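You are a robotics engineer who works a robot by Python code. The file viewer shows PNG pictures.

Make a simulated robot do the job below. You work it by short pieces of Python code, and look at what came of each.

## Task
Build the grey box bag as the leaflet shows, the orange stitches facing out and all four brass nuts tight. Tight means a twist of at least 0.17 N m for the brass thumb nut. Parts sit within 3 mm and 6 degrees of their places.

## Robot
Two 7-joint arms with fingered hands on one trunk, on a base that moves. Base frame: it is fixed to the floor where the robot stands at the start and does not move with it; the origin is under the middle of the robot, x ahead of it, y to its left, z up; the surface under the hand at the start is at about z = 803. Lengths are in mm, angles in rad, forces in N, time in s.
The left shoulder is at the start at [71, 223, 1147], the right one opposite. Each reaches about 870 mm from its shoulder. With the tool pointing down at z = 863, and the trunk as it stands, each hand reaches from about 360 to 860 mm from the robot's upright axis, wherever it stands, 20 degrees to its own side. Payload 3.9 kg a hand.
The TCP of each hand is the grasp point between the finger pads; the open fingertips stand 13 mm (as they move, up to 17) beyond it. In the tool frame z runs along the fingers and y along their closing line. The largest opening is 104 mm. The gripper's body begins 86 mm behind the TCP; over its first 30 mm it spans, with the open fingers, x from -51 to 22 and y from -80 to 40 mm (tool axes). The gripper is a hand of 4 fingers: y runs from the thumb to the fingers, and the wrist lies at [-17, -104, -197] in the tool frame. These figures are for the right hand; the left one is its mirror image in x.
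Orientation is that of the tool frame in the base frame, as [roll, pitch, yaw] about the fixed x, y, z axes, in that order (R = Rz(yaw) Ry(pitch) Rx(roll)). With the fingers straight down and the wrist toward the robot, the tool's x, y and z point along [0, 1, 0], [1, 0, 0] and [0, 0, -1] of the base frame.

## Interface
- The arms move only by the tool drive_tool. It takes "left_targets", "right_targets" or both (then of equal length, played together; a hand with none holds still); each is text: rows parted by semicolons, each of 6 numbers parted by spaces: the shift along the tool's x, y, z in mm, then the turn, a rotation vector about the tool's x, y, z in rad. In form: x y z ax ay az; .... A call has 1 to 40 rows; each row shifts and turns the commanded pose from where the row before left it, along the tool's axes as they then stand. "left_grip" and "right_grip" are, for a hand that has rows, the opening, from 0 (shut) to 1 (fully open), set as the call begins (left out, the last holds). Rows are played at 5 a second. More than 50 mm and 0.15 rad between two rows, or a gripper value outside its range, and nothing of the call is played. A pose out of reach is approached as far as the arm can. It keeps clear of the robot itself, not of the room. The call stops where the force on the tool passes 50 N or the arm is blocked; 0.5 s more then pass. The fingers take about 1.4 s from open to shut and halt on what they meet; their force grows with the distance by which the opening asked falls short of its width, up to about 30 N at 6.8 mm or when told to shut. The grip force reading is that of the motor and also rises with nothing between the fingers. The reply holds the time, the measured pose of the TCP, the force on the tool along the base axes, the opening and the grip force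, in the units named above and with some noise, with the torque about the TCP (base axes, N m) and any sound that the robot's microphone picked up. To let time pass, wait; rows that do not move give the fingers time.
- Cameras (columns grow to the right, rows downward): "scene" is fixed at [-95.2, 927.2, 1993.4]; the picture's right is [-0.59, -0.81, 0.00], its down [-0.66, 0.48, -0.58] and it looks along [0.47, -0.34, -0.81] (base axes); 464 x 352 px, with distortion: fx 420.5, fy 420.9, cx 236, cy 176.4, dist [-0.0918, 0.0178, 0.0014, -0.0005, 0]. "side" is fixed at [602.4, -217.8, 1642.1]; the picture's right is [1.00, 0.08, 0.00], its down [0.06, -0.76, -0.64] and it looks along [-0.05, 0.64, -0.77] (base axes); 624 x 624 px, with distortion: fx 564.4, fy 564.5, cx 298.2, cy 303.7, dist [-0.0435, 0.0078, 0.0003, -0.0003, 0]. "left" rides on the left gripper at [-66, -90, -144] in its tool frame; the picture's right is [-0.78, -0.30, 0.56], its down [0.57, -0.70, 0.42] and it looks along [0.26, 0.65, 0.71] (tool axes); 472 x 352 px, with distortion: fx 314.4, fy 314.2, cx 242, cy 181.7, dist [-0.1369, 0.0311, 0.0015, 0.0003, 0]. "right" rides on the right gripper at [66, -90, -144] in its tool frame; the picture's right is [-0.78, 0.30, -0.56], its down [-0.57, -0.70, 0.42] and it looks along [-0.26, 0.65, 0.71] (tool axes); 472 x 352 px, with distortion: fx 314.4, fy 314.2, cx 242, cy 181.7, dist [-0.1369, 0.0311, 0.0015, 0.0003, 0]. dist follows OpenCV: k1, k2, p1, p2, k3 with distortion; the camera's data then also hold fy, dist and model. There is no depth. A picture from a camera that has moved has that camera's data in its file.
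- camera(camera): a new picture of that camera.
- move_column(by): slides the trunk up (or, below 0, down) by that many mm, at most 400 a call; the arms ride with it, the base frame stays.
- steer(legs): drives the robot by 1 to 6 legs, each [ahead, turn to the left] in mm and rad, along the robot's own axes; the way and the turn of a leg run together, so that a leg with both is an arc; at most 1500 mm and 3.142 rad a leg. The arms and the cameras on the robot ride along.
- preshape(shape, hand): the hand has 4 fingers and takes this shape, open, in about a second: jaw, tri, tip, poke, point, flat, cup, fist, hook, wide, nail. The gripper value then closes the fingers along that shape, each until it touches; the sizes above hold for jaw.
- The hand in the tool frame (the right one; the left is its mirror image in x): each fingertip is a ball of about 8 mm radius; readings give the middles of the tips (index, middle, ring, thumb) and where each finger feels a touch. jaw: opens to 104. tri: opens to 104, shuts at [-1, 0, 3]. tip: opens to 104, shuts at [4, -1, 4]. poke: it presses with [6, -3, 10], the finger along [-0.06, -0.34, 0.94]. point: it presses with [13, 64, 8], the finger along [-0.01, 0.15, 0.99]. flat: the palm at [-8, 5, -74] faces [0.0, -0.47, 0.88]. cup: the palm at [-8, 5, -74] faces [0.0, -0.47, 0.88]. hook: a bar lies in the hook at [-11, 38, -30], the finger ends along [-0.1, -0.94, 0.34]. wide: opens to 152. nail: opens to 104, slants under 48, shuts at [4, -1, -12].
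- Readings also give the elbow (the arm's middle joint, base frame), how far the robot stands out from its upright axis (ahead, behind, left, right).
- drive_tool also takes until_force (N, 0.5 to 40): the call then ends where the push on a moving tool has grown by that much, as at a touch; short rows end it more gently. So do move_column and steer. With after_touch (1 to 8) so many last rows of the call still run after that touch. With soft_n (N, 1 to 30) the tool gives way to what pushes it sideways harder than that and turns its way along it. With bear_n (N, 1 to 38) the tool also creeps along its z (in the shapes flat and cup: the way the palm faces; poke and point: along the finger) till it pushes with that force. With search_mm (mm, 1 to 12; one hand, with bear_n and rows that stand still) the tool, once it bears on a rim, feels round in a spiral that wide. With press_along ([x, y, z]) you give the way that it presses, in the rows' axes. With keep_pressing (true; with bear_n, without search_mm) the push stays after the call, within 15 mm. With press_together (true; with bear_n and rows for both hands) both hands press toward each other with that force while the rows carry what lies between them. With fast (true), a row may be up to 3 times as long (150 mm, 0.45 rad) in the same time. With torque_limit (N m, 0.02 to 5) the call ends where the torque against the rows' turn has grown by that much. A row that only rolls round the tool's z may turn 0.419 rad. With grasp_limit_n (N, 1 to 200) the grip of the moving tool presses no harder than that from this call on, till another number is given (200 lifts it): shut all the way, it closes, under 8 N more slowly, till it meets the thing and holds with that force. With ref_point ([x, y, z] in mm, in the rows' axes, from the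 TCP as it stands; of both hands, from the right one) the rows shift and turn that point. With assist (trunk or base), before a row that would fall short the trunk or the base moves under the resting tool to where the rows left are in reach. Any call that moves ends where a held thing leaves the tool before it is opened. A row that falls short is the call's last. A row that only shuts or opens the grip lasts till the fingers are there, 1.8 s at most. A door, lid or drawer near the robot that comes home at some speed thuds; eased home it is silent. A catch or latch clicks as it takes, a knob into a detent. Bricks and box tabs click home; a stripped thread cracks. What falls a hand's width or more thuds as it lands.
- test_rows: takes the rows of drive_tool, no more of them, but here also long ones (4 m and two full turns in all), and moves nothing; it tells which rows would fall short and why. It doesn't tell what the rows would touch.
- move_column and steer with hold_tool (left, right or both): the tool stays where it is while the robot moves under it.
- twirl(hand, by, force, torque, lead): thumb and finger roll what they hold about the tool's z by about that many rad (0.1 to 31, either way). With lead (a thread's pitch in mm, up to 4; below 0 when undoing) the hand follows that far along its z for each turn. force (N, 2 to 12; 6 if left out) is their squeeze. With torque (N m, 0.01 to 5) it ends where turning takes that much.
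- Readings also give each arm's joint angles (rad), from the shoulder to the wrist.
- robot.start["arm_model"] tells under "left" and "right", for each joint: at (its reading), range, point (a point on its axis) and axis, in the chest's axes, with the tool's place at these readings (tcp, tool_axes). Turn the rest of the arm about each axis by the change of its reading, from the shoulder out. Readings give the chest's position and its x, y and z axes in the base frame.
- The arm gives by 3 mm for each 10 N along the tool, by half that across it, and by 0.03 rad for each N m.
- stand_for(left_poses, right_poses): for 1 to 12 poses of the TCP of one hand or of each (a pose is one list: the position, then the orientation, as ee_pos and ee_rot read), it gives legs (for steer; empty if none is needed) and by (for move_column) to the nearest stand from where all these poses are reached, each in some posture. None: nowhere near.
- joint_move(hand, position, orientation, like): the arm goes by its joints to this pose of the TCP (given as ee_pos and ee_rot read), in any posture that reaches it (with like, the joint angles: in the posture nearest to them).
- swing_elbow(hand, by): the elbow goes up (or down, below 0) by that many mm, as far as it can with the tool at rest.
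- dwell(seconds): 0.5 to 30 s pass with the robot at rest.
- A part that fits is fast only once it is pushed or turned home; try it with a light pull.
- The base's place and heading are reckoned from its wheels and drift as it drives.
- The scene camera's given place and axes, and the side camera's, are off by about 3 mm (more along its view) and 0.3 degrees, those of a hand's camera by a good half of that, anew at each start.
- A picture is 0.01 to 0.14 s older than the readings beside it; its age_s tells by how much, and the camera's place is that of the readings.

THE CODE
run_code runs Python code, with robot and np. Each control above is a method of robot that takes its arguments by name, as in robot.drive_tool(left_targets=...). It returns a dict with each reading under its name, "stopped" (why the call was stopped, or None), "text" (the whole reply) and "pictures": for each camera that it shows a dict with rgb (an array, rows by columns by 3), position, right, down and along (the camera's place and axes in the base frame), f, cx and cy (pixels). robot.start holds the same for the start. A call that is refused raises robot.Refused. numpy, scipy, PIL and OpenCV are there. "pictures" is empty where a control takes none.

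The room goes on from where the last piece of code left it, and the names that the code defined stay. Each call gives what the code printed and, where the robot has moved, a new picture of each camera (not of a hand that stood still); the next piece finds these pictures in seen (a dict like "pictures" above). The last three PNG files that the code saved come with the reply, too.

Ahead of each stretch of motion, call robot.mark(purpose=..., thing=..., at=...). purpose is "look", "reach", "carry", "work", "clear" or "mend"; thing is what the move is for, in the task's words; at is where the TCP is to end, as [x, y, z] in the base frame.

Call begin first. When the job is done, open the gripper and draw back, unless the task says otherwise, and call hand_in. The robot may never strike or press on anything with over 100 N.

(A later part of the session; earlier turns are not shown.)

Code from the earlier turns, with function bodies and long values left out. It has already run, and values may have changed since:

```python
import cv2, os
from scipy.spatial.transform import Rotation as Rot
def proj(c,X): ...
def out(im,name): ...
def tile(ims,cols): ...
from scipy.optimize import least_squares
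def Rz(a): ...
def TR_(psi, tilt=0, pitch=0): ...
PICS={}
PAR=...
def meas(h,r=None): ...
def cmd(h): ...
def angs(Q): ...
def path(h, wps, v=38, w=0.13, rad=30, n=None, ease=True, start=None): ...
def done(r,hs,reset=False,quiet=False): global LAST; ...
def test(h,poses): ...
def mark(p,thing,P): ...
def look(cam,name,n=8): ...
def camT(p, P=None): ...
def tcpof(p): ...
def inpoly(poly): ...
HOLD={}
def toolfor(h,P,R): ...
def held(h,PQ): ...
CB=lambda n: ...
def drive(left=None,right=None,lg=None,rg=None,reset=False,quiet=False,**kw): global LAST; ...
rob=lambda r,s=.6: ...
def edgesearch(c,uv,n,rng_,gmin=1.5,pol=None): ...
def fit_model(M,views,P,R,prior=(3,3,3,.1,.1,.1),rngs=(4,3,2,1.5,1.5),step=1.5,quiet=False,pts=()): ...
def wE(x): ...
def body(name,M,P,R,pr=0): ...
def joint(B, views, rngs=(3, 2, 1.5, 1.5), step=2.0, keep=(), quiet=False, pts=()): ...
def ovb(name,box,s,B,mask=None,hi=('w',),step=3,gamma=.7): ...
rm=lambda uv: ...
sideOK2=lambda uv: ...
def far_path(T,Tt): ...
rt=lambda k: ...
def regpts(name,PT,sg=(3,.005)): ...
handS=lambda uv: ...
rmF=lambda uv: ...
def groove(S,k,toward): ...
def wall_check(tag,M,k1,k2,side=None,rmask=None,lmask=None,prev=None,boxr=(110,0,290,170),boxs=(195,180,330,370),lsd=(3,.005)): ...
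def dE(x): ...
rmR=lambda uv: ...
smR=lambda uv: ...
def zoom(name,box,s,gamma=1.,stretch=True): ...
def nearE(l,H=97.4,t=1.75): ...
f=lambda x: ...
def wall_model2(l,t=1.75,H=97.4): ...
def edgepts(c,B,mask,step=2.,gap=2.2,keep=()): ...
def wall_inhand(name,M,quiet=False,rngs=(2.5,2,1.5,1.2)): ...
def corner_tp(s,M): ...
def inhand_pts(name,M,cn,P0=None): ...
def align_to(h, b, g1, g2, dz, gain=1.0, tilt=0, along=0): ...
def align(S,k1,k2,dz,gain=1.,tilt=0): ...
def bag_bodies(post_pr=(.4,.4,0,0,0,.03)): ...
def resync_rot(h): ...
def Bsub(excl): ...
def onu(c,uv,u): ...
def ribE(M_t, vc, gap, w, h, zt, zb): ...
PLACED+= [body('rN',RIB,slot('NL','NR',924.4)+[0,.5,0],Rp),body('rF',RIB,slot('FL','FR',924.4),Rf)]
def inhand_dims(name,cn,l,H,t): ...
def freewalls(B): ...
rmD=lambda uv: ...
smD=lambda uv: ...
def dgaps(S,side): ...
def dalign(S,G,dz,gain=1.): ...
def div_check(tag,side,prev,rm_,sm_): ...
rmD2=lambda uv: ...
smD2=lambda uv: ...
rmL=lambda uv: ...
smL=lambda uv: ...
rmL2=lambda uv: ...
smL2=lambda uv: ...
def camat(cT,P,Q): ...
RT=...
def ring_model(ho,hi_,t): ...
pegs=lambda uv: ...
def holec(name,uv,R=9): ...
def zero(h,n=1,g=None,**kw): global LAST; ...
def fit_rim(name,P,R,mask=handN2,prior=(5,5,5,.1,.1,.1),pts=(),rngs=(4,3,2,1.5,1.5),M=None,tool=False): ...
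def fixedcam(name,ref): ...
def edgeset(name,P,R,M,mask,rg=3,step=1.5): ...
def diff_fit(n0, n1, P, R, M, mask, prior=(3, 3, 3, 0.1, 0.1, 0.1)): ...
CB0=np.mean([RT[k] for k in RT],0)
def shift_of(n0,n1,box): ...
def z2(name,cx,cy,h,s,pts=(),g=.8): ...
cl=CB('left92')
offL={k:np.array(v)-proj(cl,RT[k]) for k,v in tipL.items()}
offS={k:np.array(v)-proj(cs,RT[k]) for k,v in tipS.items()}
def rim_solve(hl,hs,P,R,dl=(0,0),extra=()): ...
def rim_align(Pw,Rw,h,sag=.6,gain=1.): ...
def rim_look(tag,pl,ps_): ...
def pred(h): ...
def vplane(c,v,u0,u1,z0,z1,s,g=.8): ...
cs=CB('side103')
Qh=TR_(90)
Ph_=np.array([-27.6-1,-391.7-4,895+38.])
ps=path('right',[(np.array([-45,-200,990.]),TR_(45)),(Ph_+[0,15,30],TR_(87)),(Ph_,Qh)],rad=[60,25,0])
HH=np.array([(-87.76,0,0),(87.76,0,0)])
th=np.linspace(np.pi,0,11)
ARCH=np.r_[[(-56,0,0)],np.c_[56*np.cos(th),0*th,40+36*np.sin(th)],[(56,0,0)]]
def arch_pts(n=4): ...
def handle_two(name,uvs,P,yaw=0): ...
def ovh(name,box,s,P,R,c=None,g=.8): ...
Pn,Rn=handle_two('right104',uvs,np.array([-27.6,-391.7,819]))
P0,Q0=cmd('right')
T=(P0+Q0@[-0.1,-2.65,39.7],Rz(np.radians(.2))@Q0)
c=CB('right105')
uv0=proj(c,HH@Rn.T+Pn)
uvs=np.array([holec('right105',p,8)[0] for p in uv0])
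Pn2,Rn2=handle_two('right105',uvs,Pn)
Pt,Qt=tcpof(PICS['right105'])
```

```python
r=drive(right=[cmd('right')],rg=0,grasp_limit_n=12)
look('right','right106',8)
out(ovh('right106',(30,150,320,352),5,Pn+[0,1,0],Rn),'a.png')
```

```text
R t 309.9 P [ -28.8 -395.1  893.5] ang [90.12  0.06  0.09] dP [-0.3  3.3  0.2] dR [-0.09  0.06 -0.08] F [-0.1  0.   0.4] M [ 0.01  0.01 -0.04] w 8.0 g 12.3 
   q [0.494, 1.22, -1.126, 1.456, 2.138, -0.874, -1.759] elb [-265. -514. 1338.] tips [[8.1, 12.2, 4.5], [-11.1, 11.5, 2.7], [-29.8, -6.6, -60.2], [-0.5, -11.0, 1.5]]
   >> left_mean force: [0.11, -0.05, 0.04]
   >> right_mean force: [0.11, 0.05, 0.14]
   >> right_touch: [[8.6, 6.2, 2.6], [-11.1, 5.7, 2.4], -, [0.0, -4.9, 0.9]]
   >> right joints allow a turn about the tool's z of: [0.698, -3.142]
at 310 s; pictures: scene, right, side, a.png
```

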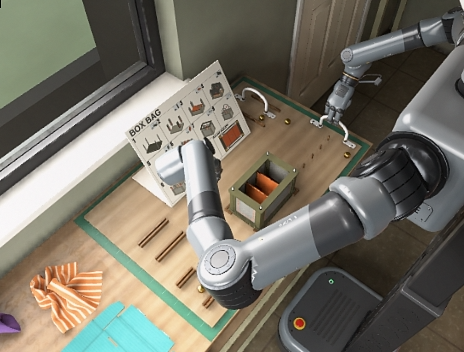

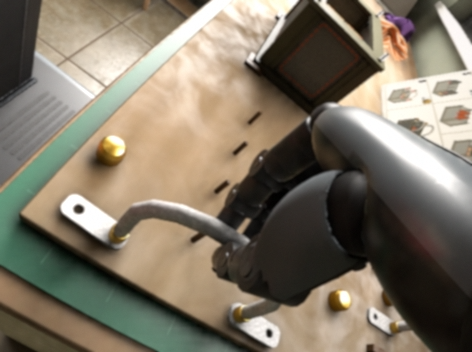

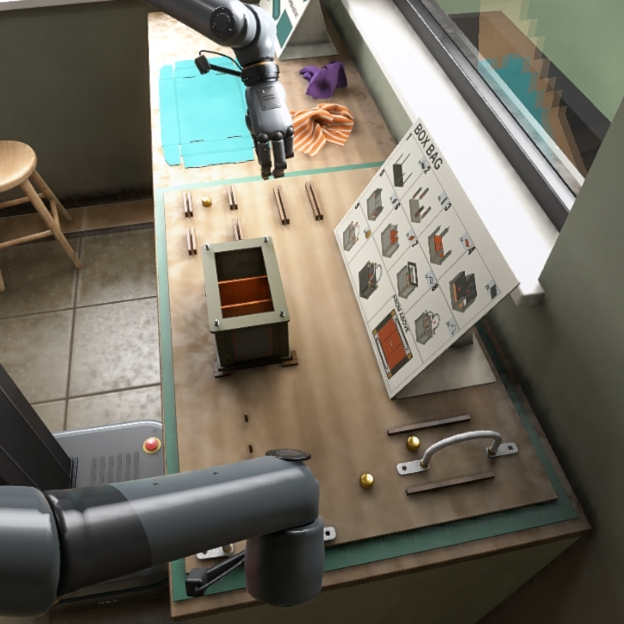

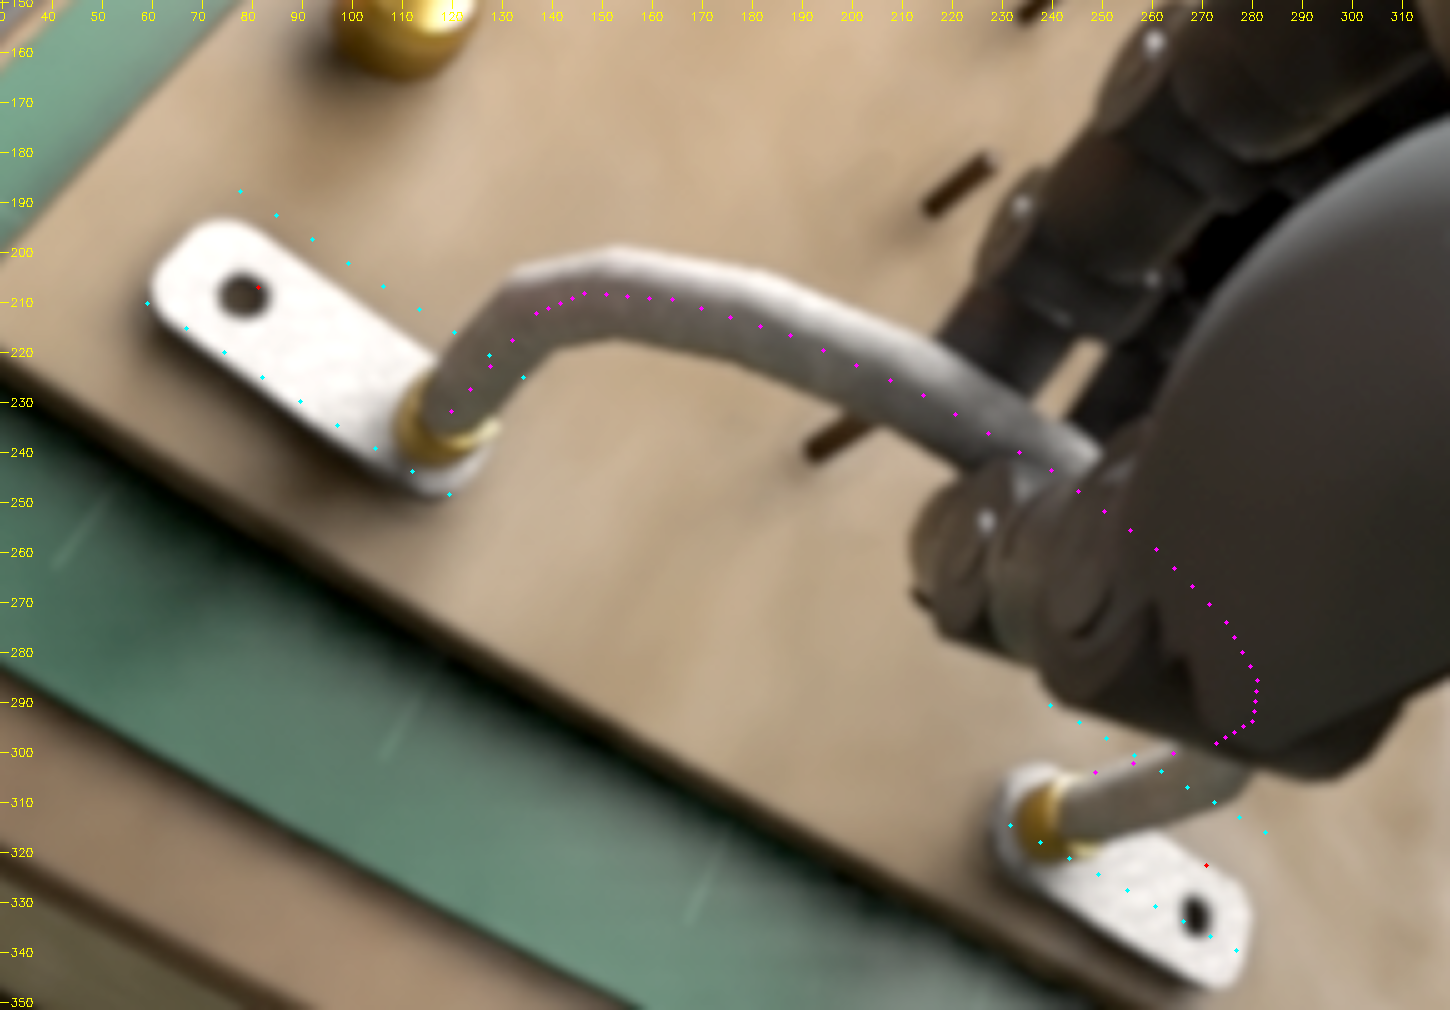

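```python
ARCH=np.r_[[(-56,0,8)],np.c_[56*np.cos(th),0*th,40+35.3*np.sin(th)],[(56,0,8)]]
def handle_fit(views,P,R,pts=(),prior=(4,4,4,.1,.1,.1),extra=None,rngs=(4,2.5,2),rt_=5.2,quiet=False):
    A=np.concatenate([a+(b-a)*np.linspace(.12,.88,5)[:,None] for a,b in zip(ARCH[:-1],ARCH[1:])]);Tn=np.repeat(np.diff(ARCH,axis=0),5,0);Tn/=np.linalg.norm(Tn,axis=1)[:,None]
    P0,R0=P,R;pose=lambda x:(P0+x[:3],Rot.from_rotvec(x[3:]).as_matrix()@R0);x=np.zeros(6)
    def base(x):
        P,R=pose(x);return np.concatenate([(proj(c,R@np.array(X,float)+P)-uv)*w for c,X,uv,w in pts]+[x/np.array(prior)]+([extra(P,R)] if extra else []))
    x=least_squares(base,x,x_scale=[1,1,1,.02,.02,.02]).x
    for rg in rngs:
        P,R=pose(x);D=[]
        for c,mask,wt in views:
            X=A@R.T+P;nn=np.cross(Tn@R.T,X-c['position']);nn/=np.linalg.norm(nn,axis=1)[:,None]
            u0=proj(c,X);ua,ub=proj(c,X+rt_*nn),proj(c,X-rt_*nn);t=proj(c,X+.3*Tn@R.T)-u0;t/=np.linalg.norm(t,axis=1)[:,None];n=np.c_[-t[:,1],t[:,0]]
            ins=lambda u:(u[:,0]>4)&(u[:,1]>4)&(u[:,0]<c['rgb'].shape[1]-5)&(u[:,1]<c['rgb'].shape[0]-5)
            ok=mask(ua)&mask(ub)&ins(ua)&ins(ub)
            if ok.sum()<2:continue
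            oa,wa=edgesearch(c,ua[ok],n[ok],rg);ob,wb=edgesearch(c,ub[ok],n[ok],rg)
            D.append((c,A[ok],u0[ok]+n[ok]*((oa+ob)/2)[:,None],n[ok],np.minimum(wa,wb)*wt))
        def res(x):
            P,R=pose(x);return np.concatenate([rob(((proj(c,X@R.T+P)-q)*n).sum(1))*w for c,X,q,n,w in D]+[base(x)])
        s=least_squares(res,x,x_scale=[1,1,1,.02,.02,.02]);x=s.x
    P,R=pose(x)
    if not quiet:print('n',[len(d[1]) for d in D],'med',[np.median(np.abs(((proj(c,X@R.T+P)-q)*n).sum(1))).round(2) for c,X,q,n,w in D],'pts',[(proj(c,R@np.array(X,float)+P)-uv).round(1) for c,X,uv,w in pts],'sd',np.sqrt(np.diag(np.linalg.inv(s.jac.T@s.jac)))*[1,1,1,57,57,57])
    return P,R
handT=inpoly([(208,285),(208,243),(222,236),(240,228),(262,190),(330,160),(472,150),(472,352),(320,352),(300,308),(262,301),(236,292)])
def h_inhand(name,uvs,P,R,top=(0,0,75.3),yz=(.6,1.2)):
    c=camT(PICS[name]);ex=lambda P,R:((P+R@top)[1:]-yz)/[.4,1.]
    P,R=handle_fit([(c,lambda uv:~handT(uv),1)],P,R,pts=[(c,X,np.array(u),5) for X,u in zip(HH,uvs) if u is not None],extra=ex);print('top in tool',P+R@top,'rot',np.degrees(Rot.from_matrix(TR_(90)@R).as_rotvec()));return P,R
Pt,Qt=tcpof(PICS['right106']);uvs=[holec('right106',(78.3,208.7),8)[0],holec('right106',(268.6,332.8),6)[0]]
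HOLD['right']=h_inhand('right106',uvs,(Pn-Pt)@Qt,Qt.T@Rn)
out(ovh('right106',(30,150,320,352),5,*HOLD['right'],c=camT(PICS['right106'])),'a.png')
CF=(RT['fl']+RT['fr'])/2;CN=(RT['nl']+RT['nr'])/2;Rh_=Rz(np.radians(-90+.22))
T=toolfor('right',CF+[0,0,3+12],Rh_);T=(T[0]+[-2.5,-3.3,1.5],T[1]);print(T[0],angs(T[1]))
P0,Q0=cmd('right')
ps=path('right',[(P0+[0,0,45],Q0),(P0+[15,60,150],TR_(75)),(T[0]+[0,-50,16],Rz(np.radians(12))@T[1]),T],v=34,w=.11,rad=[15,50,25,0]);print(len(ps));test('right',ps)
cn=np.array([(sx*99,sy*11,-3) for sx in(-1,1) for sy in(-1,1)])
for pq in ps:
    P,R=held('right',pq);C=cn@R.T+P;print(pq[0].round(),angs(pq[1]).round(),'low',C[:,2].min().round(),'max v',C[:,1].max().round(),'max u',C[:,0].max().round())
```

```text
n [30] med [np.float64(0.86)] pts [array([0.1, 0.1]), array([-0.1, -0. ])] sd [0.22 0.25 0.55 0.24 0.58 0.27]
top in tool [0.22 0.31 0.47] rot [-4.08 -1.47 -3.05]
[  48.67   -2.11 1036.94] [ 3.22  1.37 -4.11]
19
every row is in reach
right fingertips at the last pose, as now bent (base frame): [[504.0, 445.0, 1034.0], [509.0, 426.0, 1035.0], [494.0, 400.0, 1096.0], [485.0, 430.0, 1034.0]]
[ -29. -398.  906.] [90.  0. -0.] low 824.0 max v -388.0 max u 73.0
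[ -28. -398.  931.] [90.  0. -0.] low 849.0 max v -387.0 max u 73.0
[ -25. -386.  960.] [87.  0. -0.] low 878.0 max v -370.0 max u 76.0
[ -21. -370.  988.] [83.  0. -0.] low 906.0 max v -347.0 max u 79.0
[ -17. -353. 1015.] [79. -0. -0.] low 933.0 max v -324.0 max u 82.0
[ -12. -333. 1033.] [74. -0. -0.] low 951.0 max v -296.0 max u 85.0
[  -7. -308. 1043.] [69. -0. -0.] low 961.0 max v -262.0 max u 88.0
[  -1. -280. 1045.] [63. -0. -1.] low 963.0 max v -225.0 max u 90.0
[   5. -251. 1046.] [57. -0. -1.] low 964.0 max v -187.0 max u 91.0
[  12. -222. 1047.] [51.  0. -2.] low 966.0 max v -150.0 max u 92.0
[  18. -193. 1048.] [45.  0. -2.] low 967.0 max v -114.0 max u 92.0
[  24. -164. 1049.] [39.  0. -3.] low 968.0 max v -79.0 max u 90.0
[  31. -135. 1050.] [33.  1. -3.] low 970.0 max v -45.0 max u 89.0
[  37. -107. 1051.] [27.  1. -3.] low 971.0 max v -12.0 max u 86.0
[  43.  -78. 1052.] [21.  1. -4.] low 973.0 max v 20.0 max u 83.0
[  48.  -50. 1051.] [15.  1. -4.] low 972.0 max v 50.0 max u 79.0
[  49.  -26. 1044.] [ 9.  1. -4.] low 966.0 max v 74.0 max u 70.0
[  49.  -10. 1039.] [ 5.  1. -4.] low 961.0 max v 90.0 max u 64.0
[  49.   -2. 1037.] [ 3.  1. -4.] low 958.0 max v 97.0 max u 60.0
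at 310 s; pictures: scene, side, a.png
```

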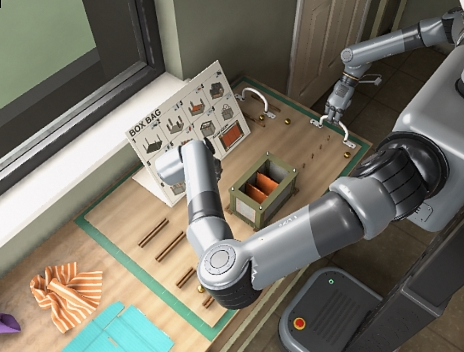

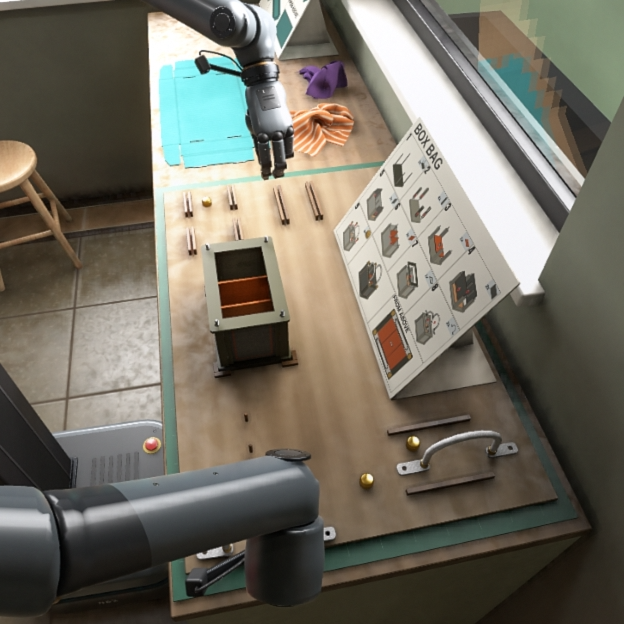

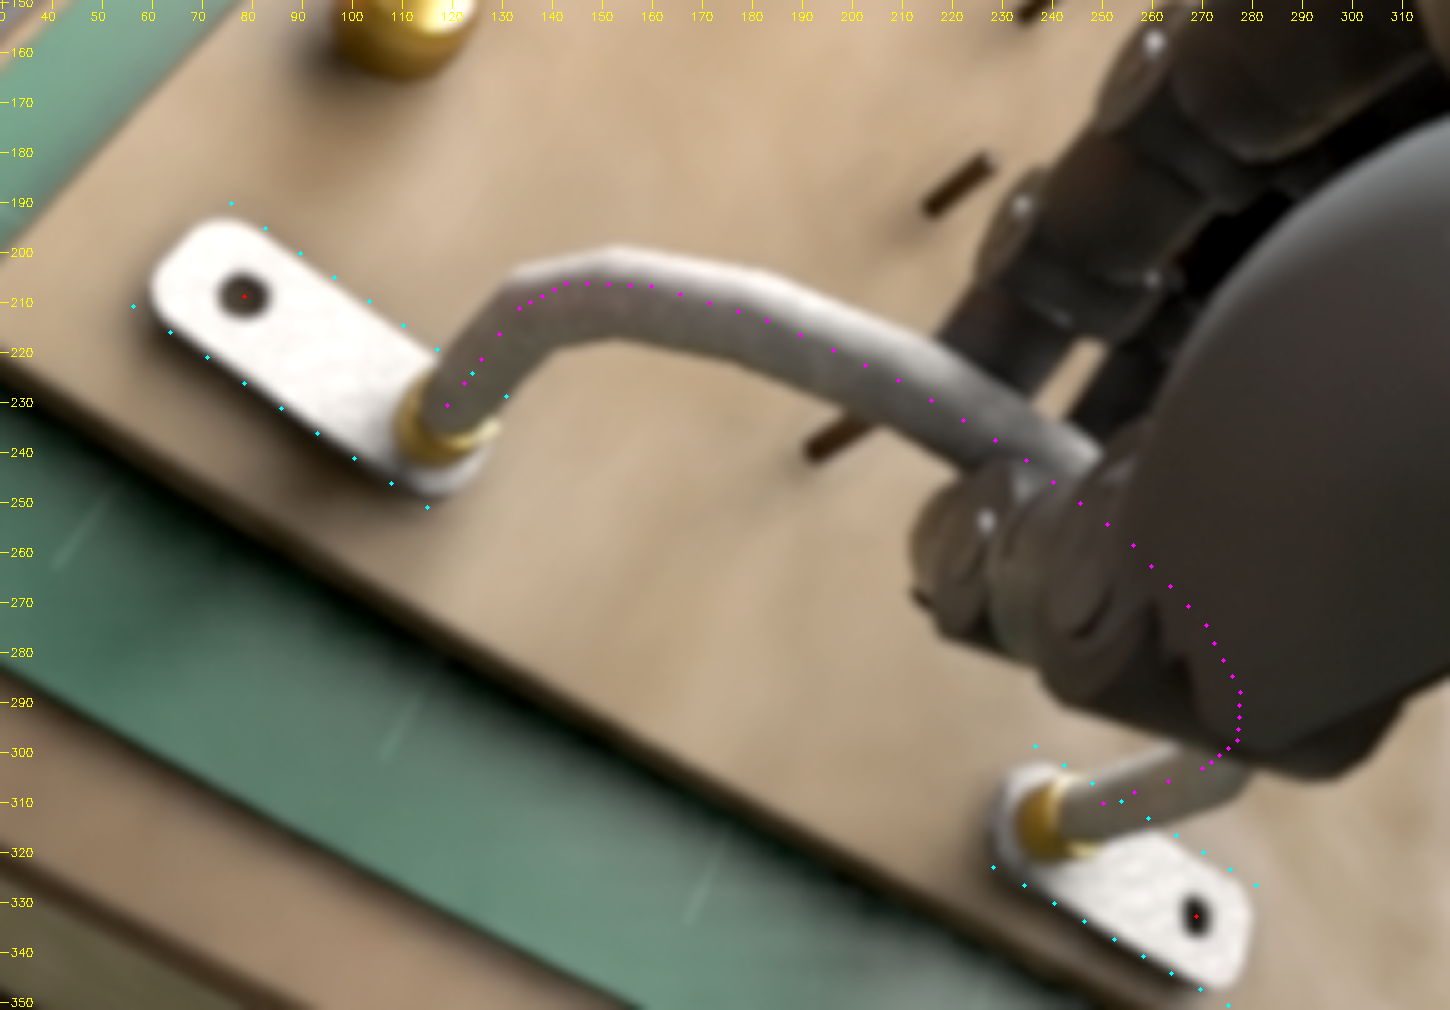

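```python
mark('carry','first handle',T[0])
r=drive(right=ps)
for cam in('right','side','left'):look(cam,cam+'107',12)
out(zoom('right107',(0,100,400,352),4,.8),'a.png');out(tile([zoom('left107',(200,0,442,220),4,.7),zoom('side107',(190,190,330,340),5.9,.7)],2),'b.png')
```

```text
R t 314.2 P [  48.1    1.6 1034.9] ang [ 3.03  1.44 -4.27] dP [-0.6  3.7 -2. ] dR [ 0.08 -0.16 -0.19] F [-0.6  0.3 -0.4] M [0.01 0.01 0.  ] w 7.5 g 11.9 
   q [0.492, 0.407, -1.189, 1.857, -0.091, -1.389, 1.323] elb [-216. -341. 1195.] tips [[7.7, 11.1, 4.7], [-11.1, 11.5, 2.7], [-30.0, -5.4, -64.5], [0.6, -11.3, 2.8]]
   >> right_touch: [[8.1, 6.3, 3.9], [-11.8, 4.8, 2.1], -, [-0.5, -5.4, 2.0]]
   >> right joints allow a turn about the tool's z of: [1.047, -4.363]
at 314 s; pictures: scene, right, side, a.png, b.png
```

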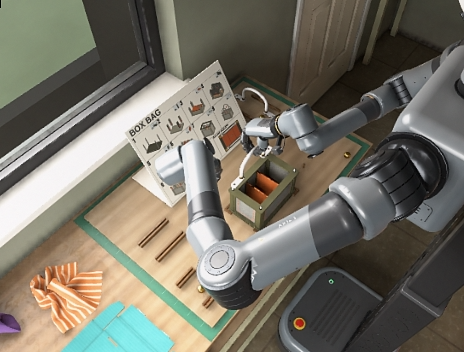

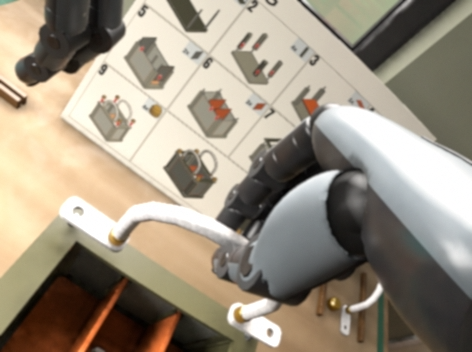

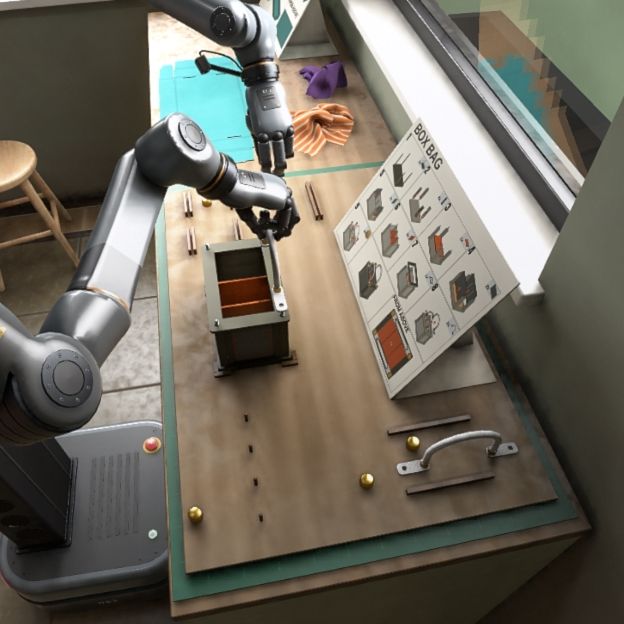

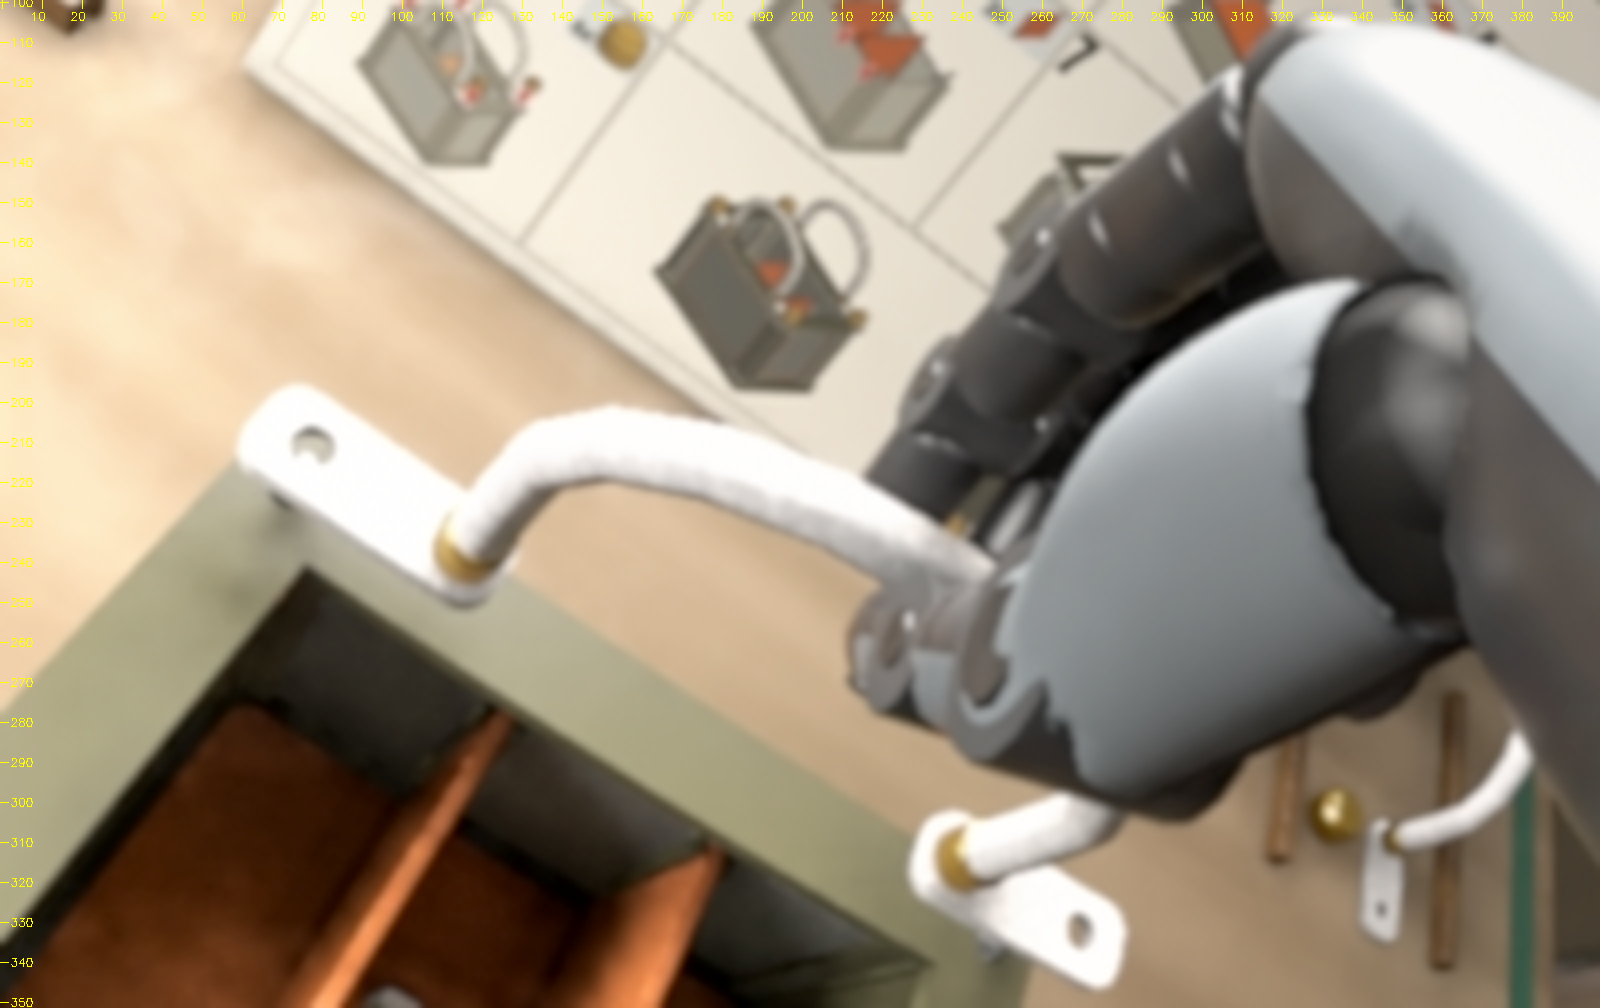

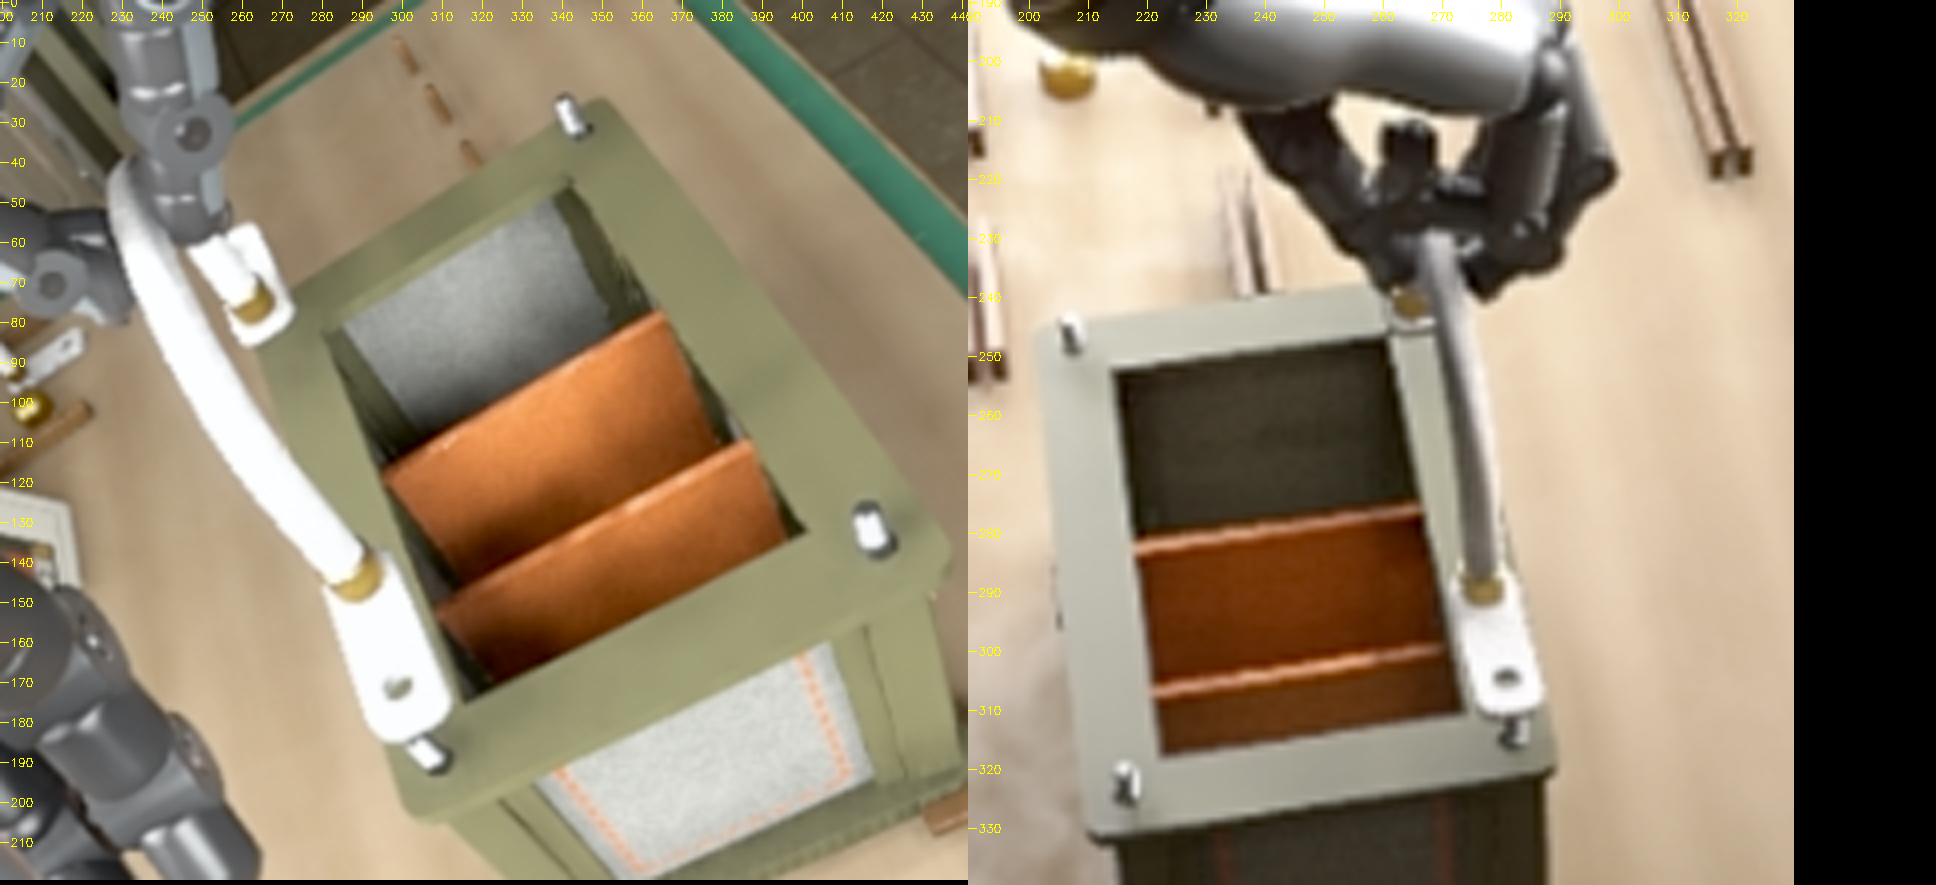

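```python
RM=ring_model((99.7,64.7),(76.4,41.4),4)
PAR['n:left104']=PAR['n:left92'].copy();PAR['n:left107']=PAR['n:left92'].copy()
rodm=lambda c:(lambda uv:np.all([np.linalg.norm(uv-proj(c,RT[k]-[0,0,7]),axis=1)>9 for k in RT],0))
Pr,Rr=fit_model(RM,[(CB('left104'),lambda uv,X:rodm(CB('left104'))(uv),False,1),(CB('side104'),lambda uv,X:np.ones(len(uv),bool),False,1.5)],CB0+[0,0,-14.7],Rz(np.radians(-90+.22)),prior=(1,1,2,.004,.004,.01),rngs=(2,1.5,1.2))
print(Pr,np.degrees(Rot.from_matrix(Rr).as_euler('xyz')))
PLACED.append(body('rim',RM,Pr,Rr,(0,)*6))
mR=lambda uv:~inpoly([(50,210),(70,188),(135,195),(135,245),(112,258),(60,225)])(uv)&~inpoly([(222,312),(232,296),(300,290),(285,352),(250,345)])(uv)&(uv[:,1]>215)&(uv[:,0]<262)&~handT(uv)
S=joint(bag_bodies(),[('right107',mR,1,(3,.004))],keep=('rim',),rngs=(5,3,2,1.5))
out(ovb('right107',(0,170,300,352),6,S,hi=('rim',)),'a.png')
dl=np.mean([shift_of('left99','left107',b)[0] for b in((330,215,375,255),(425,170,462,212))],0);print(dl)
out(tile([z2('left107',299,171,11,18),z2('left107',288,144,11,18),z2('left107',262,75,11,18),z2('right107',77,210,11,18),z2('side107',281,304,7,28),z2('side107',277,289,7,28),z2('side107',265,241,7,28),z2('right107',269,332,11,18)],4),'b.png')
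```

```text
fit dx [-0.36  1.86  1.75] drot [-0.13  0.16 -0.39] med [0.59, 0.42] sd [0.05 0.08 0.08 0.05 0.14 0.05]
[ -1.63   3.11 931.75] [ -0.16  -0.13 -90.17]
   FL [0.01 0.11 0.   0.   0.   0.03]
   FR [ 0.31  0.25  0.    0.    0.   -1.38]
   NL [-0. -0.  0.  0.  0. -0.]
   NR [-0.  0.  0.  0.  0. -0.]
   right107 [ 0.27  1.72  0.6  -0.35 -0.14  0.22] med 0.47 [('rim', 242, 0.34)]
[-0.17 -0.25]
at 314 s; pictures: a.png, b.png
```

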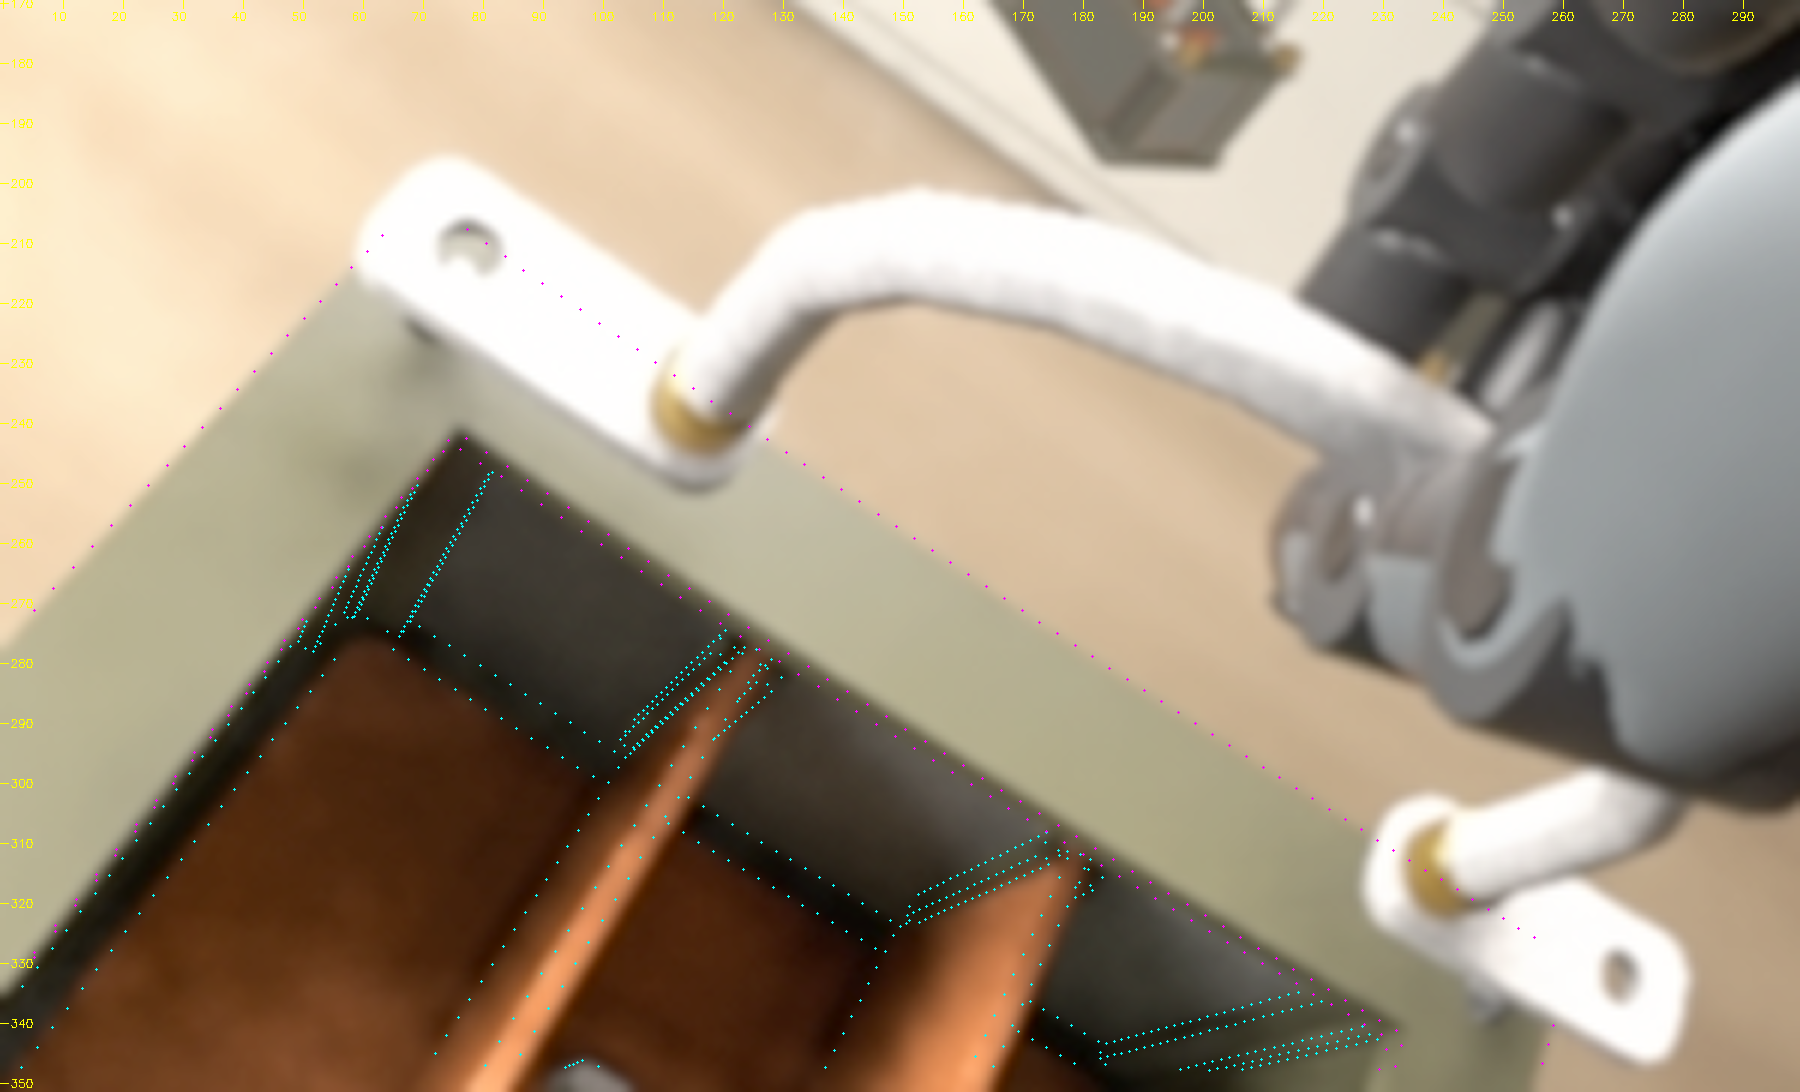

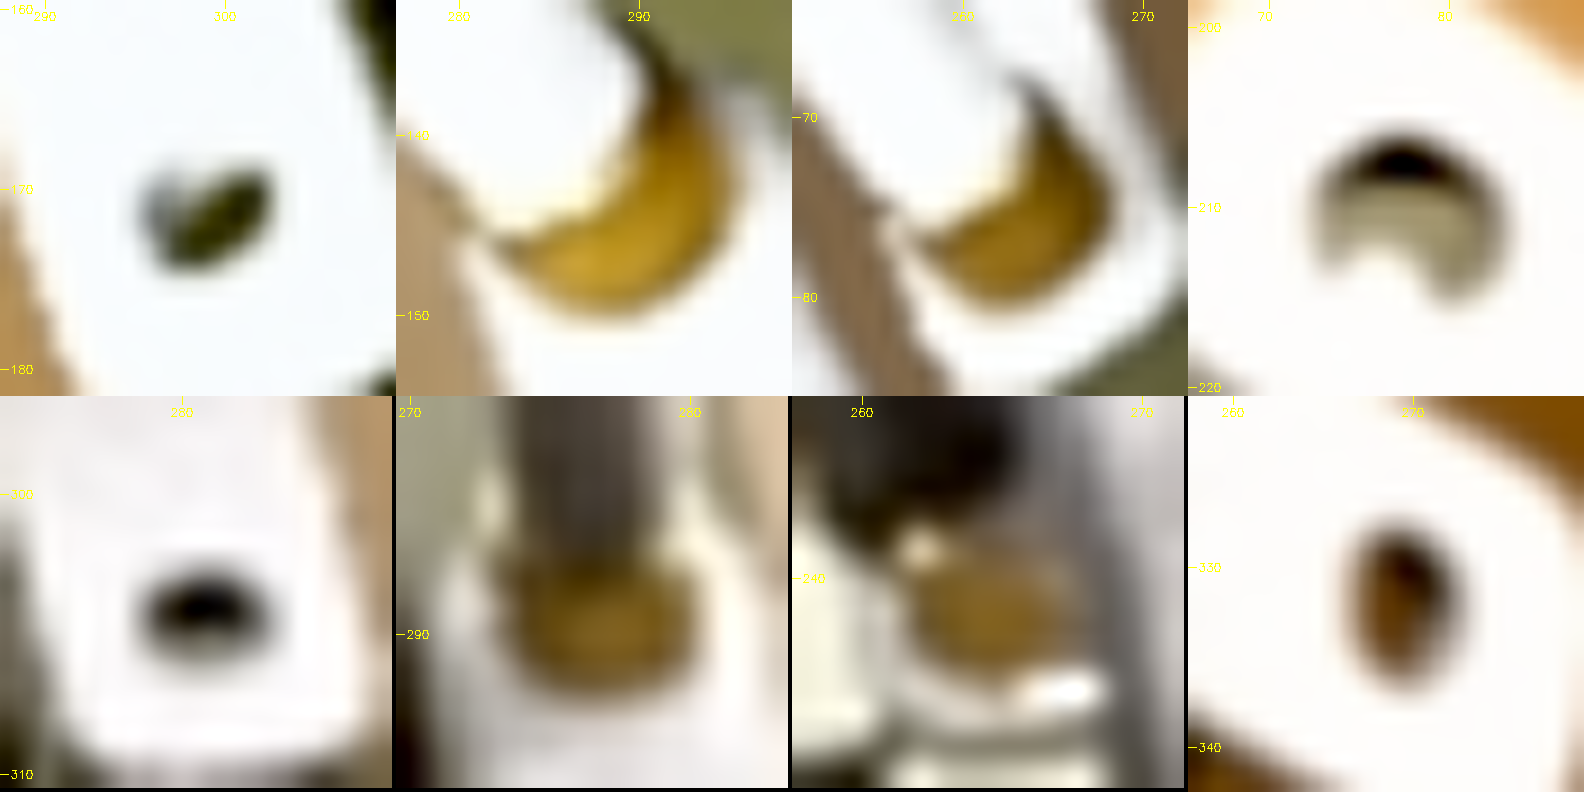

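```python
PLACED[-1]=body('rim',RM,CB0+[0,0,-14.2],Rz(np.radians(-90+.22)),(0,)*6)
def reg_rim(name,mask,prev=None):
    if prev:PAR['n:'+name]=PAR['n:'+prev].copy()
    return joint([PLACED[-1]] if PLACED[-1]['name']=='rim' else [b for b in PLACED if b['name']=='rim'],[(name,mask,1,(3,.003))],keep=('rim',),rngs=(4,2.5,1.5,1.5))
S=reg_rim('right107',mR)
def h_solve(tag,side,L,Sd,Rt,dl,P,R,top=(0,0,75.3),yz=(.5,1.8)):
    # L, Sd, Rt: lists of (model point, pixel, weight) for the left, side and right cameras
    kl,kr=(side+'l',side+'r');cr=CB('right'+tag);Pt,Qt=tcpof(PICS['right'+tag])
    mix=lambda o,X:(o[kl]*(87.76-X[0])+o[kr]*(87.76+X[0]))/175.52
    pts=[(cl,X,np.array(uv)-mix(offL,X)-dl,w) for X,uv,w in L]+[(cs,X,np.array(uv)-mix(offS,X),w) for X,uv,w in Sd]+[(cr,X,np.array(uv),w) for X,uv,w in Rt]
    pose=lambda x:(P+x[:3],Rot.from_rotvec(x[3:]).as_matrix()@R)
    def f(x):
        p,r_=pose(x);return np.concatenate([(proj(c,r_@np.array(X,float)+p)-uv)*w for c,X,uv,w in pts]+[(((p+r_@top-Pt)@Qt)[1:]-yz)/[.8,1.5],x/[20,20,20,.3,.3,.3]])
    s=least_squares(f,np.zeros(6),x_scale=[1,1,1,.01,.01,.01]);P,R=pose(s.x)
    print('res',[(proj(c,R@np.array(X,float)+P)-uv).round(1).tolist() for c,X,uv,w in pts],'top in tool',(P+R@top-Pt)@Qt)
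    for k,X in((kl,HH[0]),(kr,HH[1])):print('  ',k,'hole underside - rod tip',P+R@(X+[0,0,-2.5])-RT[k])
    print('  rot',np.degrees(Rot.from_matrix(R@Rh_.T).as_rotvec()));return P,R
Pw,Rw=held('right',meas('right'))
CL_,CR_=np.array([-56,0,0.]),np.array([56,0,0.])
Pw,Rw=h_solve('107','f',[(HH[0],(298.9,171.2),3),(CL_,(288.6,144.3),1),(CR_,(262.8,76.2),1)],[(HH[1],(280.9,304.5),4),(CR_,(276.7,289.9),1),(CL_,(264.7,241.8),1)],[(HH[0],(77.8,210.8),2),(HH[1],(269.5,332.1),2)],dl,Pw,Rw)
out(tile([ovh('left107',(215,30,335,200),5,Pw,Rw,cl),ovh('side107',(240,215,310,325),7.7,Pw,Rw,cs)],2),'b.png')
im=ovb('right107',(0,170,300,352),6,S,hi=('rim',))
for k in('fl','fr'):
  for dz in(0,-14.2):
    p=(proj(CB('right107'),RT[k]+[0,0,dz])-[0,170]+.5)*6-.5;cv2.drawMarker(im,(int(p[0]),int(p[1])),(255,0,0),cv2.MARKER_CROSS,14,1)
out(im,'a.png')
```

```text
right107 [-0.3  -1.93  3.65 -0.11 -0.09  0.2 ] med 0.33 [('rim', 241, 0.33)]
res [[-0.1, -0.1], [0.6, 0.5], [0.7, -0.4], [-0.3, -0.0], [0.3, -0.2], [0.8, 0.6], [0.3, 0.4], [-0.3, -0.9]] top in tool [-0.21  0.5   1.77]
   fl hole underside - rod tip [-4.4  -2.67 14.51]
   fr hole underside - rod tip [-2.04 -2.65 15.21]
  rot [-0.22 -0.46  0.77]
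at 314 s; pictures: b.png, a.png
```

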